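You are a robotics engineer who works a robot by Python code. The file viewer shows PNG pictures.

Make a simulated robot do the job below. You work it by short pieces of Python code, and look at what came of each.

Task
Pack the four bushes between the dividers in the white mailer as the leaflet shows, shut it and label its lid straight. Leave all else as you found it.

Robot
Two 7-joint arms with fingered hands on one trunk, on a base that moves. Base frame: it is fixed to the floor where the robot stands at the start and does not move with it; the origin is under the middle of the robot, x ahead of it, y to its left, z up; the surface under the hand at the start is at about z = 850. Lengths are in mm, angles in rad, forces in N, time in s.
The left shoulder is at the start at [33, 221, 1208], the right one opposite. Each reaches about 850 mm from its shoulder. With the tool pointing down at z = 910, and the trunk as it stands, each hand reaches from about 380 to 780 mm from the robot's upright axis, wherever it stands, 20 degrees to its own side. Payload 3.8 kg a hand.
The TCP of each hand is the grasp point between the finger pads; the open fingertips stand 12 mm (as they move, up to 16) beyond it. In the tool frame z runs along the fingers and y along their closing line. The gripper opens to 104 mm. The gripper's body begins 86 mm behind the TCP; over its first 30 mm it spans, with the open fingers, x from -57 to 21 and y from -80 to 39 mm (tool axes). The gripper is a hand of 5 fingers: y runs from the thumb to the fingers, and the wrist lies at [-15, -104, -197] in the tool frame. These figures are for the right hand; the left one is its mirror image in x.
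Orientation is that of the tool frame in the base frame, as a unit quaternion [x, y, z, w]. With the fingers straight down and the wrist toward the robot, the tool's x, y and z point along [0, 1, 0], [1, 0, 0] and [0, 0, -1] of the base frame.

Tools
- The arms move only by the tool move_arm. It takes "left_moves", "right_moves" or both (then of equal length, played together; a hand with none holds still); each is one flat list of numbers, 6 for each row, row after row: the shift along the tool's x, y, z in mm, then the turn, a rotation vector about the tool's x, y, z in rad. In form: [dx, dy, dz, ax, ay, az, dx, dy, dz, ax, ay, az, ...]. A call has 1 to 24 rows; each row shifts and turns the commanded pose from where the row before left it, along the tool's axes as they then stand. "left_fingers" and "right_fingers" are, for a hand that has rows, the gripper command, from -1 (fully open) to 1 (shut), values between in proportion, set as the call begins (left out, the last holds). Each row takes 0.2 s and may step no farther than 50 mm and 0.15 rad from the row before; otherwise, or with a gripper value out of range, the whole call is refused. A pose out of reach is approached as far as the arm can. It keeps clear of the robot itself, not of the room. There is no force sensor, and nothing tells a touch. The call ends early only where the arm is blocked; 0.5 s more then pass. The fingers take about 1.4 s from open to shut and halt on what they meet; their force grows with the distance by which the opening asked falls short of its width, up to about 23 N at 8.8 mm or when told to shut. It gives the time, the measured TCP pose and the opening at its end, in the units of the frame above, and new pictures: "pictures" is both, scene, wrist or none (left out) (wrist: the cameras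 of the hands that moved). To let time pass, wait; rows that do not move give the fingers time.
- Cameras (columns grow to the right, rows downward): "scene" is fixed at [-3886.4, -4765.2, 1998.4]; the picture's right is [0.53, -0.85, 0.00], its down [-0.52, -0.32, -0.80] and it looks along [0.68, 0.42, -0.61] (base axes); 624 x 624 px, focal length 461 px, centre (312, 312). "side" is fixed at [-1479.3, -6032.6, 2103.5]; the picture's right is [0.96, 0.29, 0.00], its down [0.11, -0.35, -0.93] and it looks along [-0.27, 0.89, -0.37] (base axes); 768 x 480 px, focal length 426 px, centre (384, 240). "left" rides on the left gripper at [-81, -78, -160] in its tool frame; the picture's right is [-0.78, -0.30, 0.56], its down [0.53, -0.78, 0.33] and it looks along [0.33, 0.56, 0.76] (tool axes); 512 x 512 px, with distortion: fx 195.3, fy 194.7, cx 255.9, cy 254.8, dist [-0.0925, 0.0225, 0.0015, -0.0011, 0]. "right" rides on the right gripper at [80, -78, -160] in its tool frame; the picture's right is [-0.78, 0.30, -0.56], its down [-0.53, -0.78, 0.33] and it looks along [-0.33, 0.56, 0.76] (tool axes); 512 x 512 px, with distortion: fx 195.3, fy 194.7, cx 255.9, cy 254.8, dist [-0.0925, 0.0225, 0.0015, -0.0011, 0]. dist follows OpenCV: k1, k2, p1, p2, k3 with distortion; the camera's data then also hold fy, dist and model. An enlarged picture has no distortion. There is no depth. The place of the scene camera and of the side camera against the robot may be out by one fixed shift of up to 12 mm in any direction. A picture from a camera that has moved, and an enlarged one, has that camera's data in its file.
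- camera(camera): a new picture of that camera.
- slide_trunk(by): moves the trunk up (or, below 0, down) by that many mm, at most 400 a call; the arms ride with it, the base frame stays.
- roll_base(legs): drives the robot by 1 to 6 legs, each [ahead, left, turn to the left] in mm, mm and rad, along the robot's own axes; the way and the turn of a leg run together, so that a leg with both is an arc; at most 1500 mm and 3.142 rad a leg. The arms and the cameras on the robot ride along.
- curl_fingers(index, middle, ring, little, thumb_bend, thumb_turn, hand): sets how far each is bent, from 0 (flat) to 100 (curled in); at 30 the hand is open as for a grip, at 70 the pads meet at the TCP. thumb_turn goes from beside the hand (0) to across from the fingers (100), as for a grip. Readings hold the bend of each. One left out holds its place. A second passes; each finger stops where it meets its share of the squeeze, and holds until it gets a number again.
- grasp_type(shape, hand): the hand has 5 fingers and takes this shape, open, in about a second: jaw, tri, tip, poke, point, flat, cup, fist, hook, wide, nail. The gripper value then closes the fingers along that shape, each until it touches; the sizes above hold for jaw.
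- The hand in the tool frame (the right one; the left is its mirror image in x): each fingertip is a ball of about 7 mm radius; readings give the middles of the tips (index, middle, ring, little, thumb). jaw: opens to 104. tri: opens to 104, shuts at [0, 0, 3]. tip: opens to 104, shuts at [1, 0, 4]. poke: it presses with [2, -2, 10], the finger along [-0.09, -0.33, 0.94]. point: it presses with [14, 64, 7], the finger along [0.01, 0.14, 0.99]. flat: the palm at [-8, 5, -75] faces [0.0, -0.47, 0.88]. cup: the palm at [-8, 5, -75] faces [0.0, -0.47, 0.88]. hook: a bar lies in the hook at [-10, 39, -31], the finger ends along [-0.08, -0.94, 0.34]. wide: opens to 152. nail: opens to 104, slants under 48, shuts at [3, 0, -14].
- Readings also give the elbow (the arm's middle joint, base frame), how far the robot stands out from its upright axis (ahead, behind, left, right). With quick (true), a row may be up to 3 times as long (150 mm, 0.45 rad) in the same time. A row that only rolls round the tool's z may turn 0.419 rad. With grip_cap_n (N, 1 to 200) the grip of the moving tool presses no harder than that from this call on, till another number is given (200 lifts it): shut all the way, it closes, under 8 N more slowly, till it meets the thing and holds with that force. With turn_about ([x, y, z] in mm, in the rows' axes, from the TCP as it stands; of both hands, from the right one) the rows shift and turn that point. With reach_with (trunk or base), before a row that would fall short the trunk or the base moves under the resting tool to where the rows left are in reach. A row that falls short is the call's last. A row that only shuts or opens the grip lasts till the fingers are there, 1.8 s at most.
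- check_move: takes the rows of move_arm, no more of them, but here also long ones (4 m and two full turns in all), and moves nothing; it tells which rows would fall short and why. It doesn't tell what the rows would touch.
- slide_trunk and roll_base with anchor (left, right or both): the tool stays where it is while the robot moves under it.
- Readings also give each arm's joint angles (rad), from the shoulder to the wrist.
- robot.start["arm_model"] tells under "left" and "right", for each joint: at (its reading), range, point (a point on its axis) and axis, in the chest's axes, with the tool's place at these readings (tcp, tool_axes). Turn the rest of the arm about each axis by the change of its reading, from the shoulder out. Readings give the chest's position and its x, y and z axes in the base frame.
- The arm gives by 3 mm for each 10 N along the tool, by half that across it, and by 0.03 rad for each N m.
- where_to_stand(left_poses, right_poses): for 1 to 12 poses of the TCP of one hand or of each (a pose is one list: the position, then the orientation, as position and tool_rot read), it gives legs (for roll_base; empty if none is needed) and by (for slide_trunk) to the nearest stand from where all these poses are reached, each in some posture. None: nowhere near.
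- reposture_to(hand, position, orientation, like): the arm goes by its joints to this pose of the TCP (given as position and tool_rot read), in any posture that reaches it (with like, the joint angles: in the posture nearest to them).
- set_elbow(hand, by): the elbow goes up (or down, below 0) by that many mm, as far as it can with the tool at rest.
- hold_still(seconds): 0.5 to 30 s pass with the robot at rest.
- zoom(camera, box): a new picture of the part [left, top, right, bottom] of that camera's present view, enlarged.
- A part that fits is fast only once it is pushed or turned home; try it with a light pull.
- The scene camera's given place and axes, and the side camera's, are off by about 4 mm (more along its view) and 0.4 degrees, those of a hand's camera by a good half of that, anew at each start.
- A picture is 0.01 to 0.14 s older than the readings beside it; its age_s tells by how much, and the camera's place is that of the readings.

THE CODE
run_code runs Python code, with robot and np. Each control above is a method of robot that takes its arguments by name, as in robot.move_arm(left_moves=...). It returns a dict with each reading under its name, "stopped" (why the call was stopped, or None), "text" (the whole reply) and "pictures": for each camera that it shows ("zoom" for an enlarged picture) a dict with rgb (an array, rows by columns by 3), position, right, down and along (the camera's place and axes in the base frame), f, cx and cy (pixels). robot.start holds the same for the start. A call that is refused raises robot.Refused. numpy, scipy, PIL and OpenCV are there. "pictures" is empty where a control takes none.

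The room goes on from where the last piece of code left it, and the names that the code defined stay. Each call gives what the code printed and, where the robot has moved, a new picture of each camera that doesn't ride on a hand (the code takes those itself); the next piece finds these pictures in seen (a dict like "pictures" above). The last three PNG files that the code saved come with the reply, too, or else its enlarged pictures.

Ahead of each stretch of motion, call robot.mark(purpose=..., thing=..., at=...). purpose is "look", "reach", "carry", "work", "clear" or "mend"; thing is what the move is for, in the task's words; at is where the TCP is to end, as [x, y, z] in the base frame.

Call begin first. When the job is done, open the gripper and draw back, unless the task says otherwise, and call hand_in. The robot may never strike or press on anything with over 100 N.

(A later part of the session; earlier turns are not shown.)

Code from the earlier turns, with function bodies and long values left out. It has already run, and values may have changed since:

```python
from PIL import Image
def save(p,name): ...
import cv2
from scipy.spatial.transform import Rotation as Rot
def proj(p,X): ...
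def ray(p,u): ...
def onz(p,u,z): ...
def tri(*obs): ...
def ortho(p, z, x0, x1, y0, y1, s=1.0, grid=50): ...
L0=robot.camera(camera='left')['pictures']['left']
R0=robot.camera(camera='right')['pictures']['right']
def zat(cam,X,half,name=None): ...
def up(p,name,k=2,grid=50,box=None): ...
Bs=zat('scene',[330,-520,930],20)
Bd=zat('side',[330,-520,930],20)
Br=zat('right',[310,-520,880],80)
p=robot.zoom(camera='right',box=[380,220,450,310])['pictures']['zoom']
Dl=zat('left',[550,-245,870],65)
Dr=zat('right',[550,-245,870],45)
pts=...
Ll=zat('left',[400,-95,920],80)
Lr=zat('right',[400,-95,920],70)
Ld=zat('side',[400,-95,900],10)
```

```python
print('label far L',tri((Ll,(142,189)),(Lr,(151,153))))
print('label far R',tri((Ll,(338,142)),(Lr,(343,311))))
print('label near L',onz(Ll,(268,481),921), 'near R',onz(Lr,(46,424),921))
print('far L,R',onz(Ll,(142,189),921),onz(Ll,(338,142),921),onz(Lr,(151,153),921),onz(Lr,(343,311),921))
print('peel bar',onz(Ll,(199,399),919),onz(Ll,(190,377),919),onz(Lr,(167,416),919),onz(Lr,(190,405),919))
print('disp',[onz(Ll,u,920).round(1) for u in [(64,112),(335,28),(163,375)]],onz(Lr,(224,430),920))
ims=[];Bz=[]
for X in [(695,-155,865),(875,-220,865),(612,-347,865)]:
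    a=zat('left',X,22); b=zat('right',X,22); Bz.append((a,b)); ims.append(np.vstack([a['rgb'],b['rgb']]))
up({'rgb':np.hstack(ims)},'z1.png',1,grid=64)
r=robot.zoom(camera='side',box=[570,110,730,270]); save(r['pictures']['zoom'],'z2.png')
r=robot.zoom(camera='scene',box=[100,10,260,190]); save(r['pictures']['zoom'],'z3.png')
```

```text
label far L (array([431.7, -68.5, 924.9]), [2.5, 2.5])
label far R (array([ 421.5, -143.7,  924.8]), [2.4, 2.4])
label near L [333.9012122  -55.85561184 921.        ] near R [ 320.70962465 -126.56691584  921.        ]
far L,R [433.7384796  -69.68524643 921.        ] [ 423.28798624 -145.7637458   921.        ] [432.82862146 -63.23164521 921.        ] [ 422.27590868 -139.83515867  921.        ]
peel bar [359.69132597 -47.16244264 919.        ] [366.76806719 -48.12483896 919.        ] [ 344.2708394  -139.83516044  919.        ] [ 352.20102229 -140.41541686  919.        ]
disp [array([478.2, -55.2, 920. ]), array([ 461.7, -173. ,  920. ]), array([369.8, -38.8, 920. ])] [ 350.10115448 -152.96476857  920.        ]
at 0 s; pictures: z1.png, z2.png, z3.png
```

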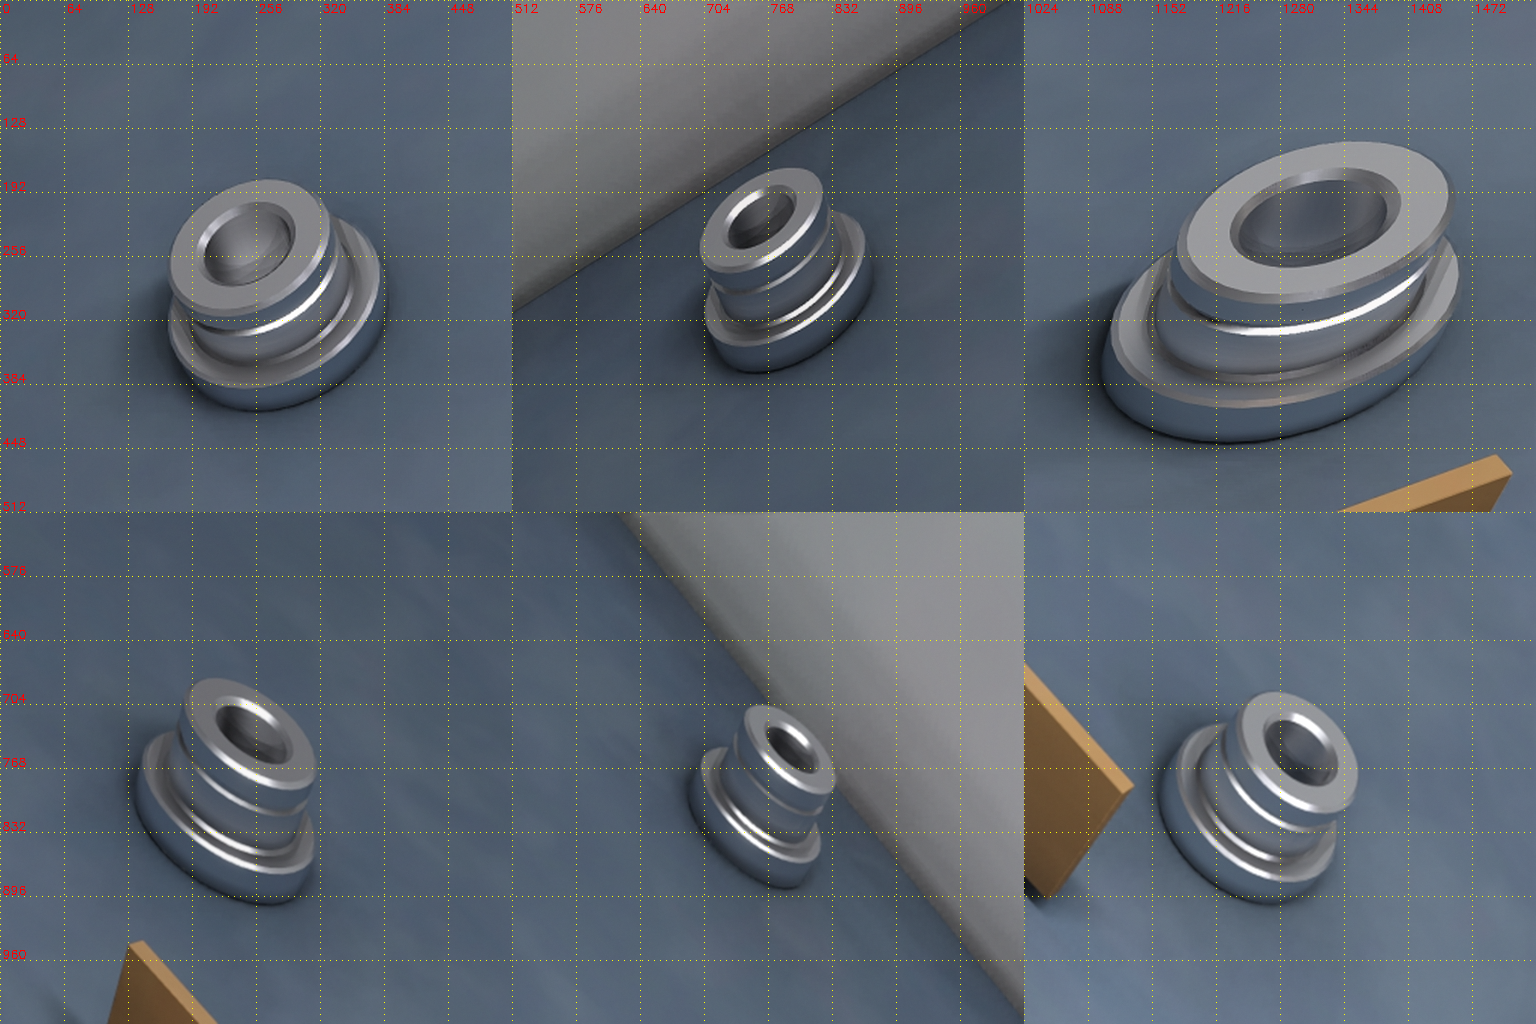

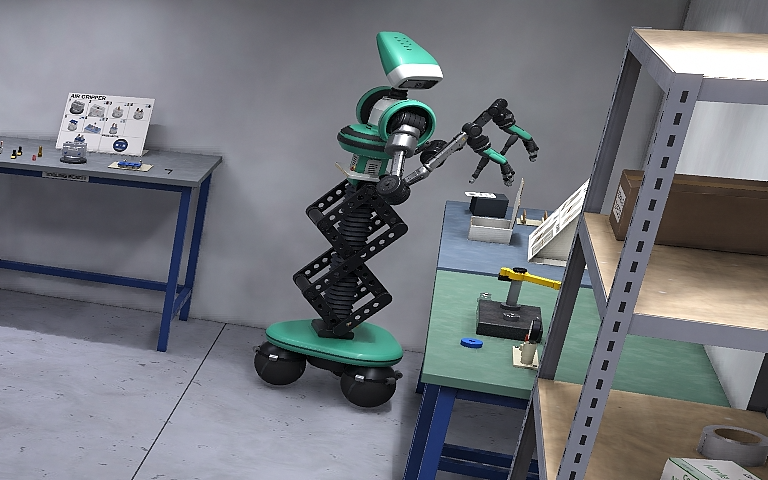

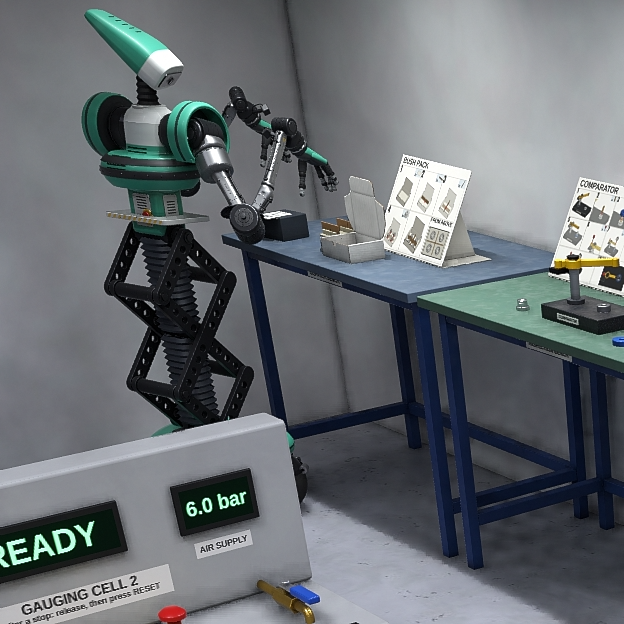

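```python
from scipy.optimize import least_squares
b1=tri((Bz[0][0],(251,243)),(Bz[0][1],(251,223))); b2=tri((Bz[1][0],(250,217)),(Bz[1][1],(278,238))); b3=tri((Bz[2][0],(291,217)),(Bz[2][1],(278,237)))
b4=onz(Br,(66,130),878); print(b1,b2,b3,b4)
AM=robot.start['arm_model']
def fkc(hand,q):
    m=AM[hand]; R=np.eye(3); t=np.zeros(3); P=[]
    for i in range(7):
        a=np.array(m['axis'][i]); a=a/np.linalg.norm(a); p=np.array(m['point'][i])
        P.append(R@p+t)
        Ri=Rot.from_rotvec(a*(q[i]-m['at'][i])).as_matrix()
        t=R@(p-Ri@p)+t; R=R@Ri
    return R@np.array(m['tcp'])+t, R@np.array(m['tool_axes']).T, P
S=robot.start
def chest(S): return np.array(S['chest position']),np.array(S['chest axes']).T
def ik(hand,pos,R,ch,q0=None,w=0.3):
    c,C=ch; m=AM[hand]; rg=np.array(m['range']); q0=np.array(m['at'] if q0 is None else q0)
    q0=np.clip(q0,rg[:,0]+.02,rg[:,1]-.02)
    pc=C.T@(np.array(pos)-c); Rc=C.T@R
    def f(q):
        p,Rr,_=fkc(hand,q)
        return np.r_[p-pc,200*Rot.from_matrix(Rr@Rc.T).as_rotvec(),w*(q-q0)]
    s=least_squares(f,q0,bounds=(rg[:,0]+.01,rg[:,1]-.01),max_nfev=60)
    e=np.linalg.norm(s.fun[:6]); P=fkc(hand,s.x)[2]
    return s.x,e,C@P[3]+c
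def Rz(d): return Rot.from_euler('z',d,degrees=True).as_matrix()
def Rx(d): return Rot.from_euler('x',d,degrees=True).as_matrix()
def Ry(d): return Rot.from_euler('y',d,degrees=True).as_matrix()
DOWN=np.array([[0,1,0],[1,0,0],[0,0,-1.]]).T
def ori(yaw,pitch=0,roll=0):
    # pitch>0: fingers point forward (along tool y); roll about the closing line
    return Rz(yaw)@Ry(-pitch)@Rx(roll)@DOWN
def quat(R): return Rot.from_matrix(R).as_quat().tolist()
def stand(x,y,h,dz=0):
    c,C=chest(robot.start); return Rz(h)@(c-np.array([-3.2,.9,0]))+np.array([x,y,dz]),Rz(h)@C
T=Rz(-15)
def uv(u,v,z): return T@np.array([u,v,z])
for h in('left','right'):
    p,R,P=fkc(h,AM[h]['at']); print(h,np.linalg.norm(P[3]-P[1]),np.linalg.norm(P[5]-P[3]),R.T@(P[5]-p),R.T@(P[6]-p))
def best(hand,pos,R,ch):
    seeds=[AM[hand]['at'],[0.6,0.3,-0.3 if hand=='left' else .3,1.6,0,-1.2,0],[0.3,0.9,-0.8 if hand=='left' else .8,1.8,-.8 if hand=='left' else .8,-1.2,0]]
    rs=[ik(hand,pos,R,ch,s) for s in seeds]; return min(rs,key=lambda r:round(r[1]))
for (su,sv) in [(0,-250),(0,-330),(-40,-437)]:
    xy=uv(su,sv,0); ch=stand(xy[0],xy[1],-15); print('stand',su,sv)
    for n,h,p,R in [('A','left',uv(617,-92,880),ori(-15)),('A','right',uv(617,-92,880),ori(-15)),('Abox','left',uv(430,-437,880),ori(-15)),('Abox','right',uv(430,-437,880),ori(-15)),
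        ('B','left',uv(548,-92,880),ori(-15)),('Bbox','left',uv(430,-437,880),ori(-105)),('B','right',uv(548,-92,880),ori(-15)),('Bbox','right',uv(430,-437,880),ori(75)),
        ('b1','left',uv(711,30,872),ori(-15)),('b2','left',uv(902,14,872),ori(-15,20)),('b3','right',uv(681,-177,872),ori(0)),('b4','right',uv(409,-289,872),ori(0))]:
        q,e,el=best(h,p,R,ch); print('  ',n,h,round(e,1),q.round(2))
print(robot.where_to_stand(left_poses=[list(uv(902,14,872))+quat(ori(-15)),list(uv(430,-400,880))+quat(ori(-45))])['text'])
print(robot.where_to_stand(right_poses=[list(uv(902,14,872))+quat(ori(0)),list(uv(430,-400,880))+quat(ori(-15))])['text'])
```

```text
(array([ 688. , -154.3,  877.8]), [1.8, 1.8]) (array([ 870.7, -221.2,  877.4]), [1.0, 1.0]) (array([ 608.8, -346.5,  876. ]), [0.6, 0.6]) [ 318.21808154 -385.13805443  878.        ]
left 293.4957750973598 329.25201593915864 [  15.05995 -104.39636 -197.22573] [  15.0417   -71.31349 -153.3263 ]
right 293.4925893442626 329.32767876387186 [ -14.94964 -104.46441 -197.25478] [ -15.03777  -71.38975 -153.34803]
stand 0 -250
   A left 0.0 [ 0.67  0.27 -0.42  1.49  0.23 -1.33  0.39]
   A right 0.0 [ 1.23 -0.39 -1.12  0.52  0.33 -1.11  0.98]
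   Abox left 0.0 [ 0.75 -0.23 -1.14  1.44 -0.07 -1.66  1.14]
   Abox right 0.0 [ 0.07  0.47 -0.26  2.26  0.2  -1.5   0.48]
   B left 0.0 [ 0.48  0.37 -0.42  1.81  0.23 -1.43  0.48]
   Bbox left 0.0 [ 0.72 -0.19 -0.74  1.32  0.74 -1.42 -0.7 ]
   B right 0.0 [ 0.81 -0.35 -0.79  1.08 -0.18 -1.4   0.86]
   Bbox right 0.0 [ 0.39  0.52 -0.17  1.79  1.22 -1.73 -1.11]
   b1 left 0.0 [ 1.    0.28 -0.31  0.82  0.4  -1.04  0.03]
   b2 left 96.4 [ 1.26  0.11 -0.47  0.19  0.38 -0.21  0.09]
   b3 right 0.0 [ 1.24 -0.28 -0.79  0.39  0.4  -0.88  0.37]
   b4 right 0.0 [ 0.3   0.39 -0.71  2.18  0.12 -1.51  0.58]
stand 0 -330
   A left 0.0 [ 0.62  0.37 -0.28  1.49  0.33 -1.3   0.24]
   A right 41.5 [ 1.36 -0.39 -1.57  0.59  0.69 -0.97  1.23]
   Abox left 0.0 [ 0.59 -0.03 -1.02  1.74 -0.13 -1.7   0.99]
   Abox right 0.0 [ 0.24  0.41 -0.54  2.21  0.06 -1.58  0.67]
   B left 0.0 [ 0.4   0.44 -0.22  1.81  0.33 -1.39  0.3 ]
   Bbox left 0.0 [ 0.63 -0.01 -0.67  1.55  0.82 -1.52 -0.74]
   B right 14.4 [ 1.33 -0.39 -1.57  0.75  0.64 -1.17  1.33]
   Bbox right 0.0 [ 0.42  0.35 -0.28  1.81  1.06 -1.72 -1.  ]
   b1 left 0.0 [ 1.08  0.37 -0.28  0.64  0.53 -0.97 -0.17]
   b2 left 105.3 [ 1.25  0.21 -0.4   0.19  0.65 -0.21 -0.24]
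   b3 right 26.2 [ 1.38 -0.39 -1.57  0.25  1.03 -0.7   0.61]
   b4 right 0.0 [ 0.55  0.29 -0.99  2.02  0.1  -1.56  0.81]
stand -40 -437
   A left 0.0 [ 0.78  0.46 -0.21  1.16  0.5  -1.17 -0.01]
   A right 125.6 [ 1.33 -0.39 -1.57  0.62  0.58 -0.77  1.35]
   Abox left 0.0 [ 0.52  0.19 -0.8   1.9  -0.02 -1.62  0.82]
   Abox right 0.0 [ 0.51  0.18 -0.8   1.9  -0.03 -1.62  0.81]
   B left 0.0 [ 0.5   0.49 -0.06  1.54  0.49 -1.29  0.04]
   Bbox left 0.0 [ 0.68  0.24 -0.59  1.56  1.05 -1.53 -0.87]
   B right 97.0 [ 1.31 -0.39 -1.57  0.75  0.56 -0.92  1.41]
   Bbox right 0.1 [ 0.66  0.2  -0.55  1.56  1.   -1.56 -0.89]
   b1 left 42.6 [ 1.29  0.37  0.18  0.19  0.28 -0.71 -0.54]
   b2 left 162.9 [ 1.25  0.29 -0.16  0.19  0.73 -0.19 -0.58]
   b3 right 102.7 [ 1.35 -0.39 -1.57  0.38  0.8  -0.57  0.88]
   b4 right 0.0 [ 0.76 -0.02 -1.12  1.59  0.11 -1.5   0.91]
legs: [[150.0, -225.0, 0.0], [0.0, 0.0, -0.524]]
by: -100.0
legs: [[75.0, -75.0, 0.0], [0.0, 0.0, 0.524]]
by: -100.0
at 0 s; pictures: scene, side
```

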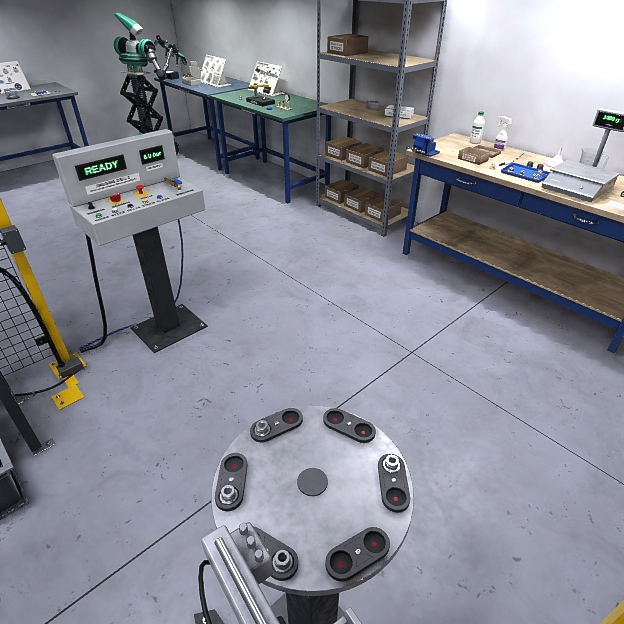

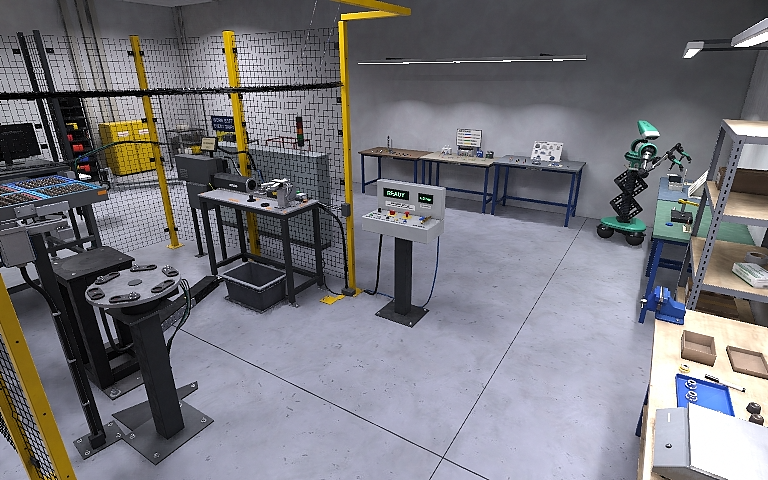

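```python
p=robot.zoom(camera='side',box=[580,140,700,250])['pictures']['zoom']
im=np.ascontiguousarray(p['rgb'].astype(np.uint8)); im=cv2.resize(im,None,fx=2,fy=2,interpolation=cv2.INTER_CUBIC)
for x in range(-300,401,100):
    for z in range(0,1300,100):
        u=proj(p,[x,-60,z+14])[0]*2; cv2.circle(im,tuple(int(a) for a in u),2,(255,255,0),-1)
        if x==400: cv2.putText(im,str(z),tuple(int(a) for a in u),0,0.5,(255,0,0),1)
        if z==0: cv2.putText(im,str(x),tuple(int(a) for a in u),0,0.5,(255,0,0),1)
Image.fromarray(im).save('z1.png')
Hs=zat('scene',[290,-400,1100],22); up(Hs,'z2.png',1.5,grid=0)
Hd=zat('side',[400,-200,1120],18); up(Hd,'z3.png',1.5,grid=0)
for u in [(290,440),(470,455),(259,167)]: print(T.T@onz(L0,u,850))
for u in [(5,268),(100,345),(310,508)]: print(T.T@onz(R0,u,850))
```

```text
[285.37914745 201.68265802 850.        ]
[298.21659769 -31.22496576 850.        ]
[954.49272223 191.63112093 850.        ]
[277.95784399 -85.16146602 850.        ]
[ 278.46103221 -233.12742615  850.        ]
[ 269.28836725 -698.6472099   850.        ]
at 0 s; pictures: z1.png, z2.png, z3.png
```

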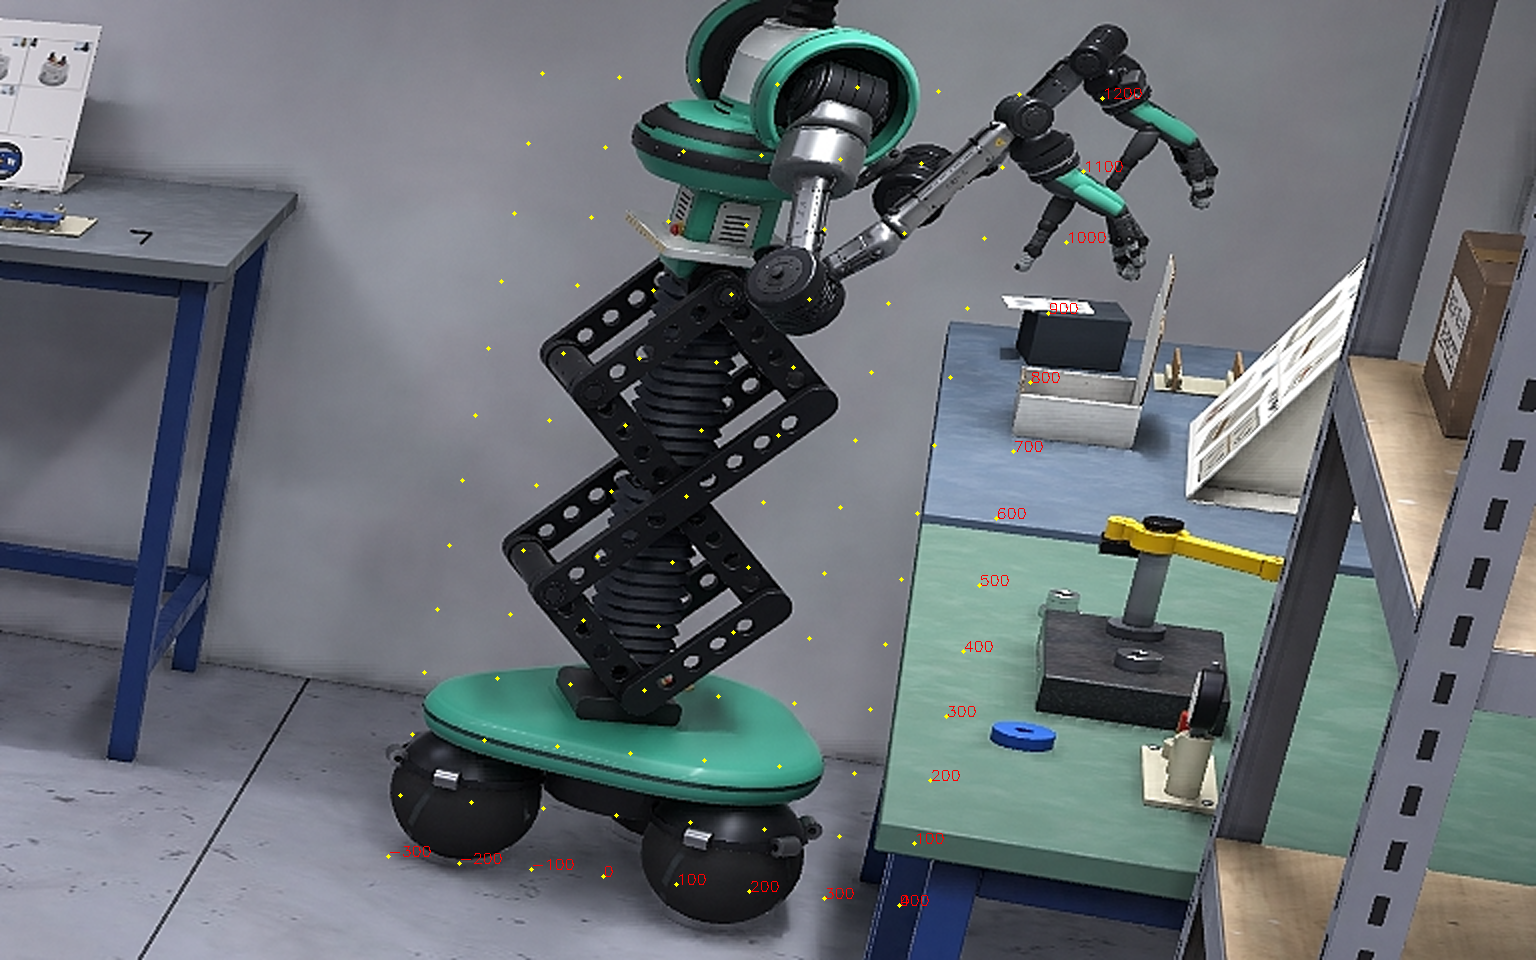

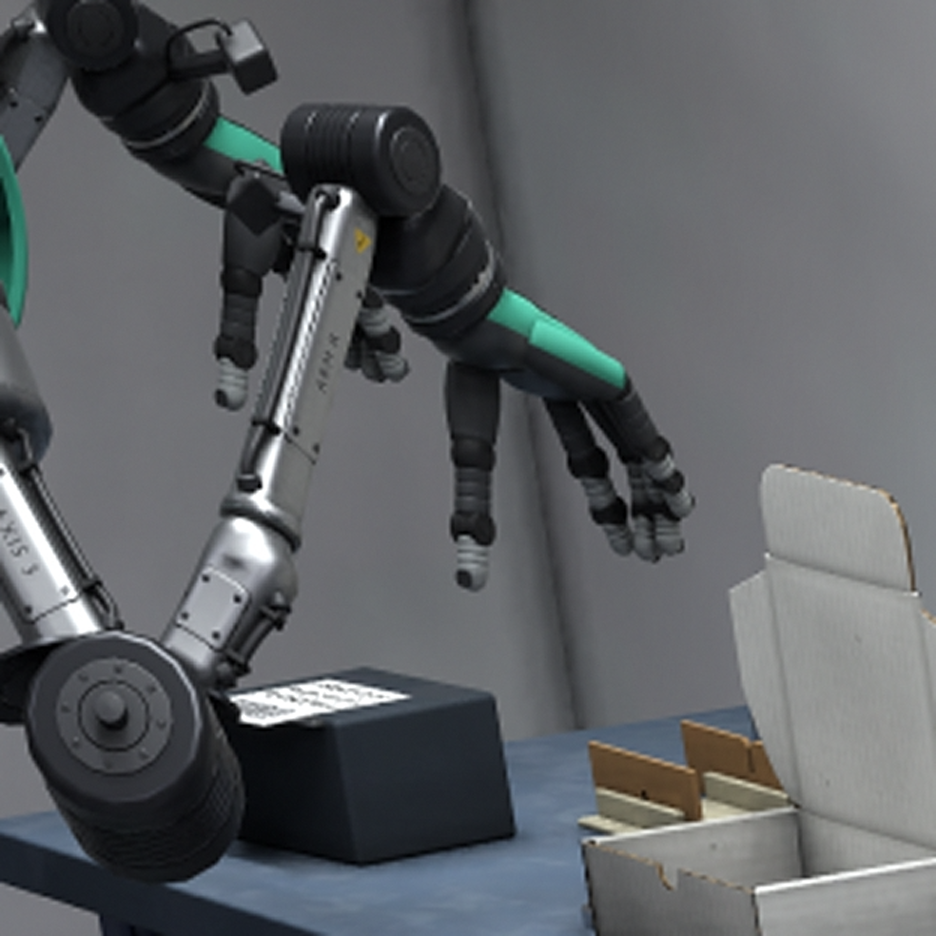

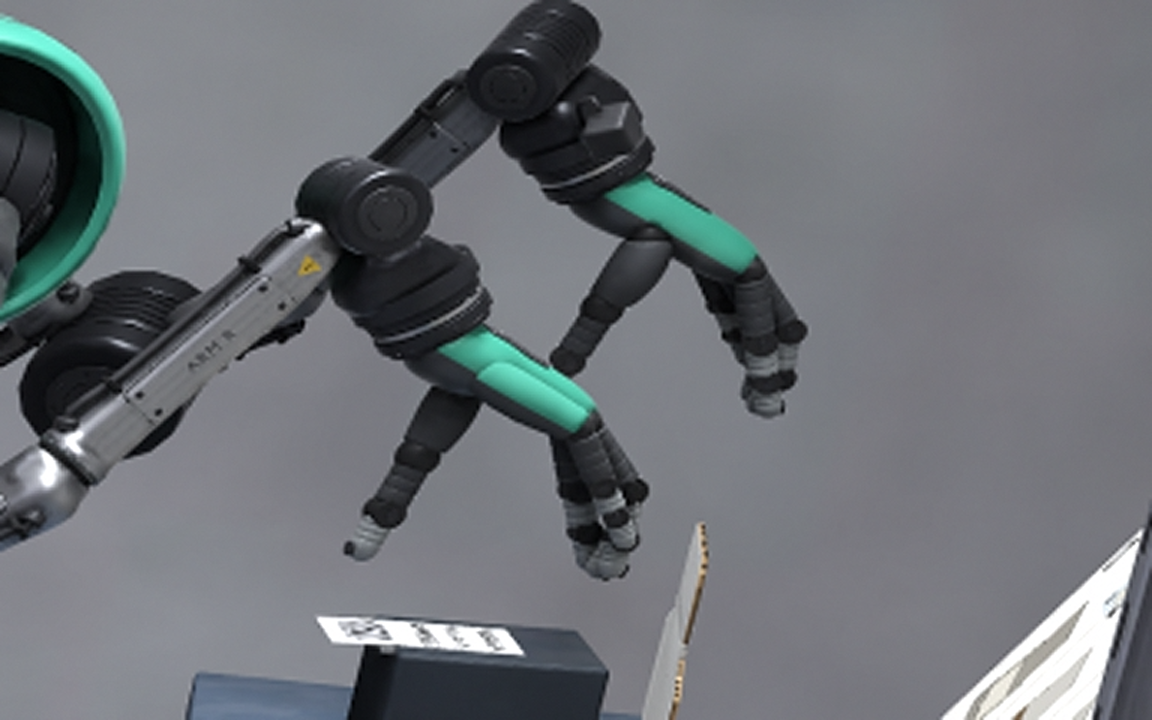

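```python
def show(n,h,p,R,ch):
    q,e,el=best(h,p,R,ch); rg=np.array(AM[h]['range']); mg=np.minimum(q-rg[:,0],rg[:,1]-q)
    print('  ',n,h,'err',round(e,1),q.round(2),'marg',mg.min().round(2),'j',mg.argmin()+1,'elbow uv',(T.T@el).round(0))
for (su,sv) in [(55,-260),(55,-320)]:
    xy=uv(su,sv,0); ch=stand(xy[0],xy[1],-15); print('stand',su,sv)
    for n,h,p,R in [('A','left',uv(617,-92,880),ori(-15)),('Abox','left',uv(430,-437,880),ori(-15)),('Abox','right',uv(430,-437,880),ori(-15)),
        ('Bbox','left',uv(430,-437,880),ori(-105)),('Bbox','right',uv(430,-437,880),ori(75)),('A','right',uv(617,-92,880),ori(-15)),('B','right',uv(548,-92,880),ori(-15)),
        ('b1','left',uv(705,30,876),ori(-15)),('b2 p20','left',uv(898,12,876),ori(-5,20)),('b2 p30','left',uv(898,12,876),ori(-5,30)),('b2 p15 r25','left',uv(898,12,876),ori(-50,15,-25)),('b2 p15 r25','left',uv(898,12,876),ori(-50,15,25)),('b2 r35','left',uv(898,12,876),ori(-70,10,35)),
        ('cell BL','left',uv(460,-397,880),ori(-90,0,20)),('cell BR','left',uv(460,-477,880),ori(-90,0,20)),
        ('b3','right',uv(678,-177,876),ori(30,0,-20)),('b4','right',uv(407,-289,876),ori(30,0,-20)),('cell BR','right',uv(460,-477,880),ori(60,0,-20)),('cell FR','right',uv(400,-477,880),ori(60,0,-20))]:
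        show(n,h,p,R,ch)
print(ori(-105,0,20).round(2))
```

```text
stand 55 -260
   A left err 0.0 [ 0.51  0.37 -0.41  1.75  0.25 -1.41  0.45] marg 0.6 j 6 elbow uv [231.  55. 968.]
   Abox left err 0.0 [ 0.6  -0.2  -1.17  1.64 -0.2  -1.76  1.13] marg 0.21 j 2 elbow uv [ 240. -123.  969.]
   Abox right err 0.0 [-0.11  0.48 -0.25  2.44  0.12 -1.51  0.52] marg 0.07 j 4 elbow uv [  69. -610.  945.]
   Bbox left err 0.0 [ 0.63 -0.08 -0.85  1.58  0.74 -1.44 -0.56] marg 0.32 j 2 elbow uv [257. -84. 971.]
   Bbox right err 0.0 [ 0.19  0.46 -0.06  2.01  1.16 -1.79 -1.07] marg 0.21 j 6 elbow uv [ 149. -609.  950.]
   A right err 0.0 [ 0.89 -0.39 -0.78  0.95 -0.16 -1.34  0.88] marg 0.01 j 2 elbow uv [ 294. -351. 1042.]
   B right err 0.0 [ 0.78 -0.25 -0.99  1.29 -0.09 -1.53  1.01] marg 0.15 j 2 elbow uv [ 281. -385. 1007.]
   b1 left err 0.0 [ 0.73  0.4  -0.26  1.27  0.42 -1.2   0.12] marg 0.8 j 6 elbow uv [ 278.   68. 1010.]
   b2 p20 left err 41.5 [ 1.26  0.09 -0.33  0.19 -0.06 -0.31  0.46] marg 0.16 j 4 elbow uv [ 371.  -23. 1121.]
   b2 p30 left err 31.6 [ 1.21  0.09 -0.33  0.19 -0.52 -0.18  0.92] marg 0.16 j 4 elbow uv [ 367.  -24. 1110.]
   b2 p15 r25 left err 124.0 [ 1.27  0.22  0.13  0.19  0.98 -0.81 -1.1 ] marg 0.16 j 4 elbow uv [ 365.   27. 1128.]
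   b2 p15 r25 left err 46.5 [ 1.26  0.15 -0.46  0.19  1.06 -0.34 -1.19] marg 0.16 j 4 elbow uv [ 370.   -8. 1122.]
   b2 r35 left err 51.3 [ 1.26  0.18 -0.45  0.19  1.34 -0.45 -1.78] marg 0.16 j 4 elbow uv [ 3.690e+02 -1.000e+00  1.122e+03]
   cell BL left err 0.0 [ 0.72  0.19 -1.13  1.85  0.42 -1.25 -0.14] marg 0.59 j 2 elbow uv [275. -12. 981.]
   cell BR left err 0.0 [ 0.78 -0.06 -1.19  1.6   0.35 -1.22 -0.09] marg 0.34 j 2 elbow uv [287. -84. 994.]
   b3 right err 0.0 [ 0.84 -0.21 -0.61  1.07  0.07 -1.11 -0.22] marg 0.19 j 2 elbow uv [ 302. -405. 1020.]
   b4 right err 0.0 [ 0.13  0.39 -0.8   2.36 -0.06 -1.47  0.01] marg 0.16 j 4 elbow uv [ 125. -572.  931.]
   cell BR right err 0.0 [-0.08  0.57  0.07  2.21  1.01 -1.36 -1.08] marg 0.3 j 4 elbow uv [  80. -642.  962.]
   cell FR right err 0.0 [-0.36  0.62  0.19  2.4   1.04 -1.28 -1.07] marg 0.11 j 4 elbow uv [  17. -656.  984.]
stand 55 -320
   A left err 0.0 [ 0.45  0.43 -0.27  1.76  0.33 -1.37  0.32] marg 0.63 j 6 elbow uv [216.  14. 968.]
   Abox left err 0.0 [ 0.54 -0.02 -1.12  1.86 -0.18 -1.79  1.08] marg 0.22 j 6 elbow uv [ 231. -132.  952.]
   Abox right err 0.0 [ 0.02  0.4  -0.48  2.39 -0.04 -1.6   0.62] marg 0.12 j 4 elbow uv [  99. -643.  933.]
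   Bbox left err 0.0 [ 0.56  0.07 -0.78  1.75  0.8  -1.5  -0.6 ] marg 0.47 j 2 elbow uv [ 244. -101.  958.]
   Bbox right err 0.0 [ 0.26  0.44 -0.25  2.03  1.11 -1.7  -0.94] marg 0.3 j 6 elbow uv [ 165. -660.  950.]
   A right err 13.2 [ 1.34 -0.39 -1.57  0.71  0.66 -1.15  1.29] marg 0.01 j 2 elbow uv [ 337. -403. 1129.]
   B right err 0.0 [ 1.   -0.39 -1.18  0.98  0.11 -1.45  1.19] marg 0.01 j 2 elbow uv [ 304. -405. 1060.]
   b1 left err 0.0 [ 0.74  0.45 -0.16  1.19  0.48 -1.18 -0.03] marg 0.83 j 6 elbow uv [ 277.   22. 1017.]
   b2 p20 left err 47.1 [ 1.25  0.18 -0.36  0.19  0.17 -0.28  0.26] marg 0.16 j 4 elbow uv [ 368.  -58. 1121.]
   b2 p30 left err 37.2 [ 1.21  0.15 -0.11  0.19 -0.23 -0.12  0.42] marg 0.16 j 4 elbow uv [ 364.  -59. 1110.]
   b2 p15 r25 left err 135.7 [ 1.27  0.27  0.34  0.19  0.8  -0.85 -1.15] marg 0.16 j 4 elbow uv [ 360.  -13. 1130.]
   b2 p15 r25 left err 54.4 [ 1.25  0.21 -0.23  0.19  1.02 -0.38 -1.38] marg 0.16 j 4 elbow uv [ 366.  -45. 1123.]
   b2 r35 left err 60.3 [ 1.25  0.25 -0.43  0.19  1.41 -0.48 -1.88] marg 0.16 j 4 elbow uv [ 365.  -38. 1122.]
   cell BL left err 0.0 [ 0.63  0.35 -1.03  2.01  0.47 -1.25 -0.22] marg 0.51 j 4 elbow uv [252. -22. 976.]
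   cell BR left err 0.0 [ 0.71  0.12 -1.13  1.8   0.38 -1.25 -0.15] marg 0.52 j 2 elbow uv [274. -92. 979.]
   b3 right err 0.0 [ 0.99 -0.33 -0.72  0.79  0.08 -1.01 -0.09] marg 0.07 j 2 elbow uv [ 317. -428. 1060.]
   b4 right err 0.0 [ 0.22  0.22 -0.94  2.22 -0.17 -1.53  0.06] marg 0.29 j 4 elbow uv [ 149. -583.  923.]
   cell BR right err 0.0 [-0.    0.52 -0.12  2.25  0.85 -1.35 -0.94] marg 0.26 j 4 elbow uv [  99. -685.  952.]
   cell FR right err 0.0 [-0.24  0.63 -0.06  2.44  0.85 -1.26 -0.88] marg 0.07 j 4 elbow uv [  44. -712.  974.]
[[ 0.91 -0.26  0.33]
 [-0.24 -0.97 -0.09]
 [ 0.34  0.   -0.94]]
at 0 s; pictures: none, as the robot has not moved
```

```python
from scipy.spatial.transform import Slerp
ST={'S':robot.start}
def upd(r):
    ST['S']=r; return r
def pose(h,S=None):
    S=S or ST['S']; return np.array(S[h+'_position'],float),Rot.from_quat(S[h+'_tool_rot']).as_matrix()
def brief(r,hands=('left','right')):
    print('t',r['t'],'stopped',r['stopped'],'base',r.get('robot x, y, heading'),'chest',r.get('chest position'))
    for h in hands:
        p,R=pose(h,r); print(' ',h,'xyz',p.round(1),'uvz',(T.T@p).round(1),'gap',r[h+'_finger_gap'],'elbow uv',(T.T@np.array(r[h+'_elbow'])).round(0),'q',np.round(r[h+'_joint angles'],2))
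def leg_to(u,v,hdeg):
    x,y,h=ST['S']['robot x, y, heading']; tgt=uv(u,v,0)[:2]; th=np.radians(hdeg)-h
    d=Rz(-np.degrees(h+th/2))[:2,:2]@(tgt-np.array([x,y])); k=np.sinc(th/2/np.pi)
    return [float(d[0]/k),float(d[1]/k),float(th)]
lg=leg_to(45,-300,-15.3); print(lg)
robot.mark(purpose='reach',thing='divider with the slot up',at=[572,-249,882])
r=upd(robot.roll_base(legs=[lg])); brief(r)
L1=robot.camera(camera='left')['pictures']['left']; R1=robot.camera(camera='right')['pictures']['right']
save(L1,'l.png'); save(R1,'r.png')
```

```text
[9.723051263436625, -304.65060831656143, -0.26603537555513246]
t 2.8 stopped None base [-29.8, -308.1, -0.264] chest [-37.6, -307.9, 1211.7]
  left xyz [ 441.2 -462.9 1066.3] uvz [ 546.  -332.9 1066.3] gap 103.6 elbow uv [ 319. -119. 1033.] q [ 0.92 -0.05 -0.67  1.81  0.09 -2.    0.7 ]
  right xyz [ 162.5 -770.2 1034.5] uvz [ 356.3 -701.9 1034.5] gap 103.8 elbow uv [  33. -713.  987.] q [-0.23  0.61  0.91  2.5   1.06 -1.81  0.08]
at 3 s; pictures: scene, side, l.png, r.png
```

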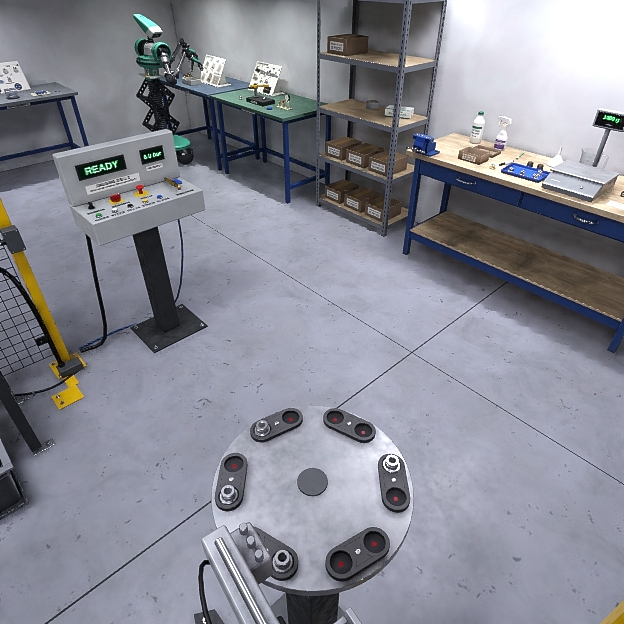

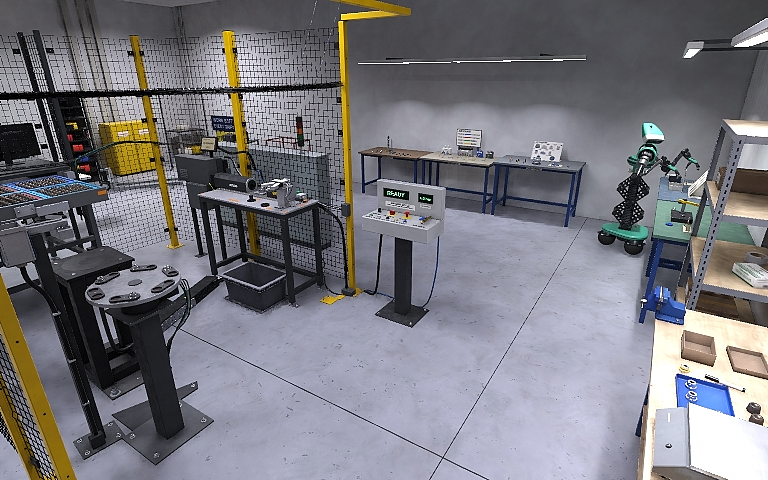

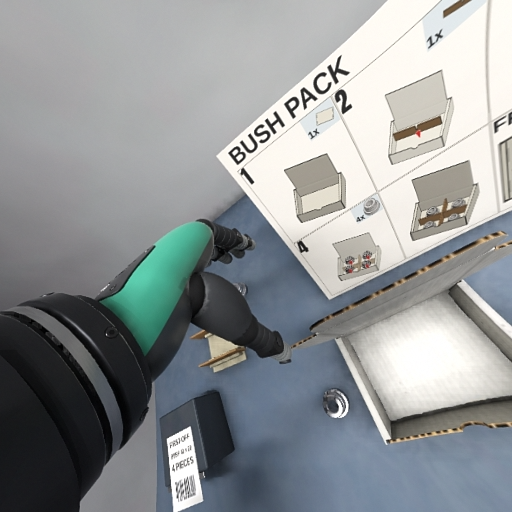

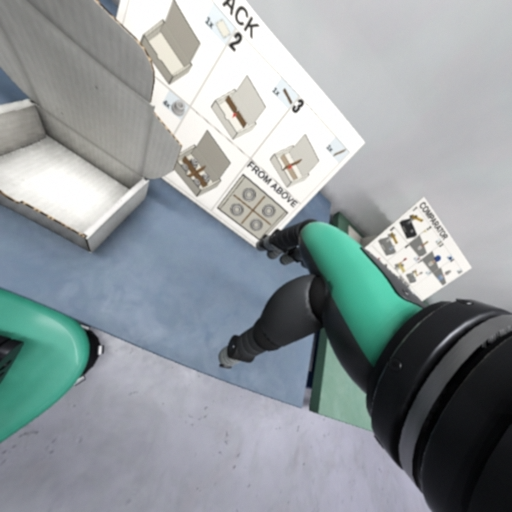

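```python
p=robot.zoom(camera='left',box=[270,50,500,280])['pictures']['zoom']
p2=robot.zoom(camera='right',box=[170,70,330,240])['pictures']['zoom']
p3=robot.zoom(camera='left',box=[390,150,490,250])['pictures']['zoom']
Image.fromarray(np.hstack([p['rgb'],p3['rgb'],p2['rgb']]).astype(np.uint8)).save('z1.png')
Bl1=robot.zoom(camera='left',box=[290,230,512,452])['pictures']['zoom']; up(Bl1,'z2.png',2)
Br1=robot.zoom(camera='right',box=[0,40,220,260])['pictures']['zoom']; up(Br1,'z3.png',2)
```

```text
at 3 s; pictures: z1.png, z2.png, z3.png
```

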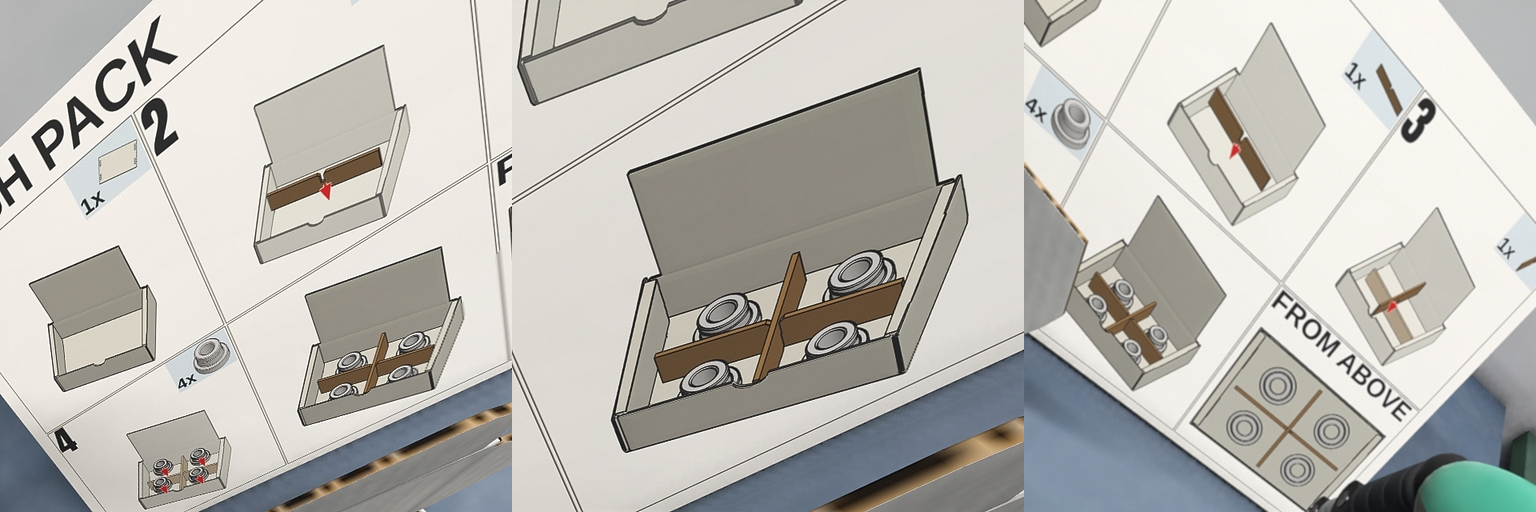

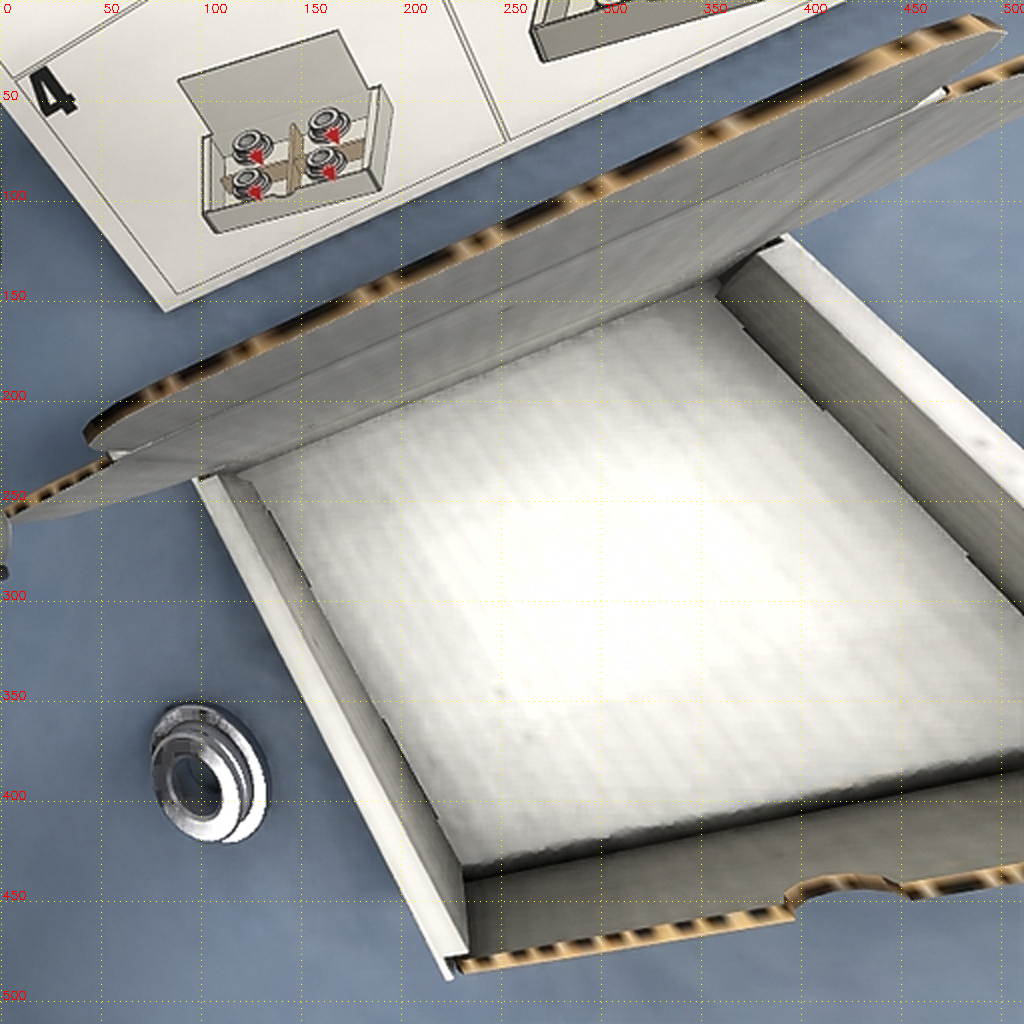

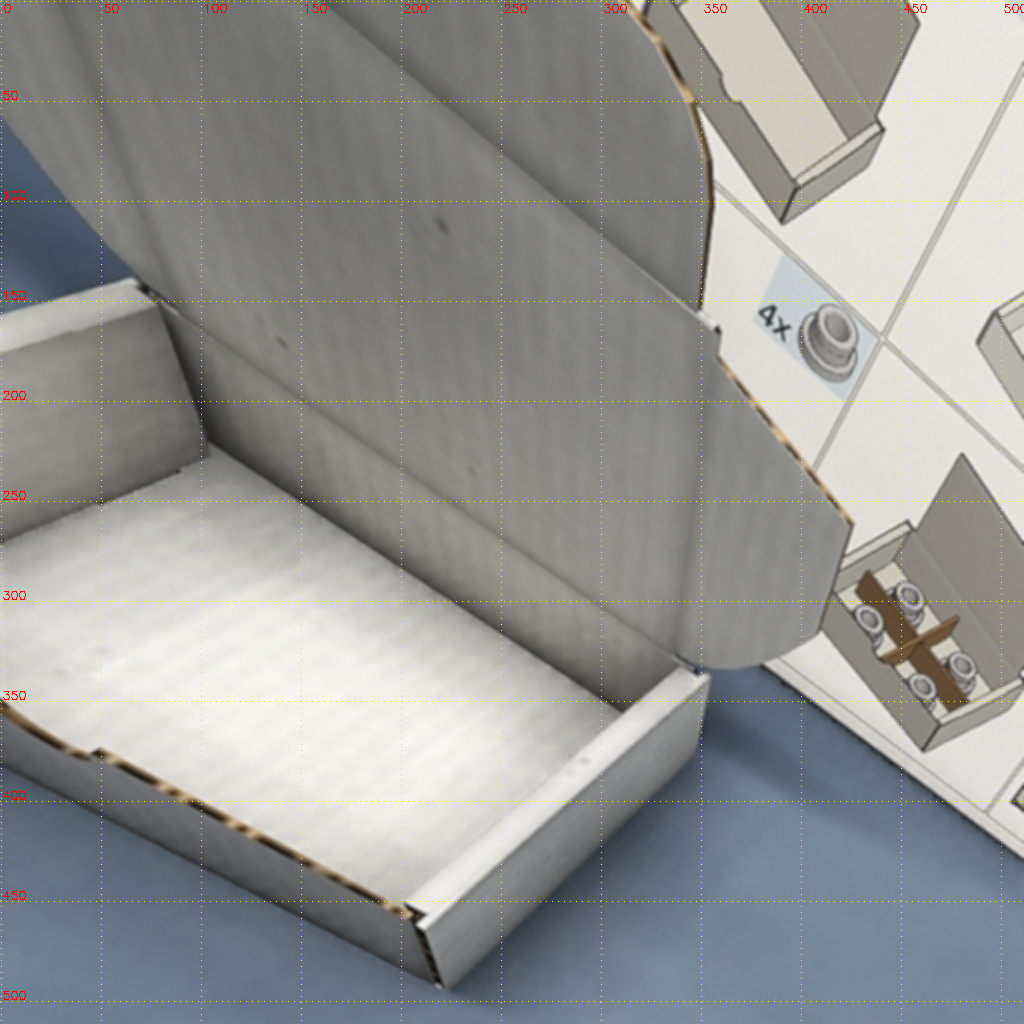

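```python
Bl2=robot.zoom(camera='left',box=[150,310,280,440])['pictures']['zoom']
Br2=robot.zoom(camera='right',box=[0,0,200,200])['pictures']['zoom']
for p_,c in [(Dl,'left'),(Ll,'left'),(Bl1,'left'),(Bl2,'left'),(L0,'left'),(L1,'left'),(Dr,'right'),(Lr,'right'),(Br,'right'),(Br1,'right'),(Br2,'right'),(R0,'right'),(R1,'right')]: p_['cam']=c
for a,b in Bz: a['cam']='left'; b['cam']='right'
up(Bl2,'z1.png',2); 
OBS={k:[(Dl,a),(Dr,b)] for k,(a,b) in pts.items()}
OBS.update({'lab FL':[(Ll,(142,189)),(Lr,(151,153))],'lab FR':[(Ll,(338,142)),(Lr,(343,311))],
'b1':[(Bz[0][0],(251,243)),(Bz[0][1],(251,223))],'b2':[(Bz[1][0],(250,217)),(Bz[1][1],(278,238))],'b3':[(Bz[2][0],(291,217)),(Bz[2][1],(278,237))],
'b4':[(Br,(66,130)),(Bl1,(98,391))],
'oFL':[(Br,(103,271)),(Bl1,(223,489))],'oBL':[(Br,(236,78)),(Bl1,(96,240)),(Br1,(66,139))],'oBR':[(Br,(418,265)),(Bl1,(392,116)),(Br1,(354,338))],
'oFR':[(Br,(345,486)),(Br1,(211,464))],'bFR':[(Br,(288,461)),(Br1,(221,494))],
'iBL':[(Bl1,(110,236)),(Br1,(80,150))],'iFR':[(Br,(337,474)),(Br1,(202,453))],'iBR':[(Br,(407,260)),(Bl1,(378,125)),(Br1,(340,334))],
'notch R':[(Bl1,(452,446)),(Br1,(49,375)),(Br,(245,393))],
'lid top R':[(Bl1,(470,44)),(Br1,(358,164))],'wing R root':[(Bl1,(472,49)),(Br1,(358,178))]})
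CAL={'left':np.zeros(6),'right':np.zeros(6)}
def corr(p,cal=None):
    cal=cal or CAL
    if p.get('cam') not in cal: return p
    c=cal[p['cam']]; M=np.array([p['right'],p['down'],p['along']],float).T; M2=M@Rot.from_rotvec(c[3:]/1000).as_matrix()
    q=dict(p); q['position']=np.asarray(p['position'])+M@c[:3]; q['right'],q['down'],q['along']=M2.T; q['cam']=None; return q
def BA(OBS,zknown={}):
    names=list(OBS); X0=np.array([tri(*OBS[k])[0] for k in names])
    def f(x):
        cal={'left':x[:6],'right':x[6:12]}; X=x[12:].reshape(-1,3); res=[]; cache={}
        for i,k in enumerate(names):
            for p,u in OBS[k]:
                if id(p) not in cache: cache[id(p)]=corr(p,cal)
                q=cache[id(p)]; dist=(X[i]-q['position'])@q['along']
                res+=list((proj(q,X[i])[0]-u)/np.hypot(1.0,0.5*q['f']/dist))
            if k in zknown: res.append((X[i][2]-zknown[k])/0.7)
        return np.r_[res,x[:3]/2,x[3:6]/3.5,x[6:9]/2,x[9:12]/3.5]
    s=least_squares(f,np.r_[np.zeros(12),X0.ravel()],loss='soft_l1')
    CAL['left']=s.x[:6]; CAL['right']=s.x[6:12]; print({k:v.round(1) for k,v in CAL.items()})
    out={}
    for k in names:
        X,e=tri(*[(corr(p),u) for p,u in OBS[k]]); out[k]=X; print(k,'uvz',(T.T@X).round(1),e)
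    return out
PT=BA(OBS)
```

```text
{'left': array([-0.2,  3.2, -1.2,  1.4,  1. , -1.5]), 'right': array([ 0.9, -1.3,  2.6, -2.4, -1. ,  2.8])}
A top near-left uvz [617.5 -19.9 888.9] [1.0, 1.0]
A top far-right uvz [ 617.7 -168.   889.6] [0.2, 0.2]
A top near-right uvz [ 613.7 -167.7  888.7] [0.5, 0.5]
A bot near-left uvz [615.7 -20.8 853. ] [0.2, 0.2]
A bot near-right uvz [ 613.7 -167.9  854.1] [0.2, 0.2]
A slot bottom near L uvz [614.3 -91.5 871.4] [0.5, 0.5]
B top near-left uvz [547.6 -36.8 889. ] [1.3, 1.3]
B top near-right uvz [ 543.7 -149.6  890. ] [0.1, 0.1]
B top far-right uvz [ 547.5 -149.8  890.1] [0.1, 0.1]
B bot near-left uvz [545.  -37.4 854.3] [0.2, 0.2]
B bot near-right uvz [ 543.9 -149.8  854.3] [0.0, 0.0]
rack NL uvz [527.5 -44.4 853. ] [0.2, 0.2]
rack NR uvz [ 526.3 -142.1  854.8] [0.1, 0.1]
rail near top R uvz [ 538.1 -138.1  867.7] [0.1, 0.1]
lab FL uvz [434.4  44.2 926.3] [0.4, 0.4]
lab FR uvz [443.8 -30.7 926. ] [0.3, 0.3]
b1 uvz [705.8  28.4 875.8] [0.1, 0.1]
b2 uvz [903.1  11.4 873.6] [0.0, 0.0]
b3 uvz [ 676.4 -178.1  876.2] [0.5, 0.5]
b4 uvz [ 409.6 -289.9  875.7] [0.0, 0.0]
oFL uvz [ 363.5 -342.8  905.6] [0.4, 0.4]
oBL uvz [ 491.7 -343.   905.9] [0.4, 0.5, 0.5]
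oBR uvz [ 491.  -521.7  905.9] [0.1, 0.3, 0.4]
oFR uvz [ 361.7 -520.4  906.3] [0.4, 0.4]
bFR uvz [ 361.2 -520.3  858.4] [0.5, 0.5]
iBL uvz [ 489.8 -353.5  908.6] [0.3, 0.3]
iFR uvz [ 364.3 -513.3  906. ] [0.3, 0.3]
iBR uvz [ 489.  -513.6  903.9] [0.2, 0.7, 0.6]
notch R uvz [ 364.2 -442.4  904.8] [0.1, 0.2, 0.0]
lid top R uvz [ 491.5 -509.1 1029.8] [0.2, 0.2]
wing R root uvz [ 490.4 -510.8 1024.2] [0.5, 0.5]
at 3 s; pictures: z1.png
```

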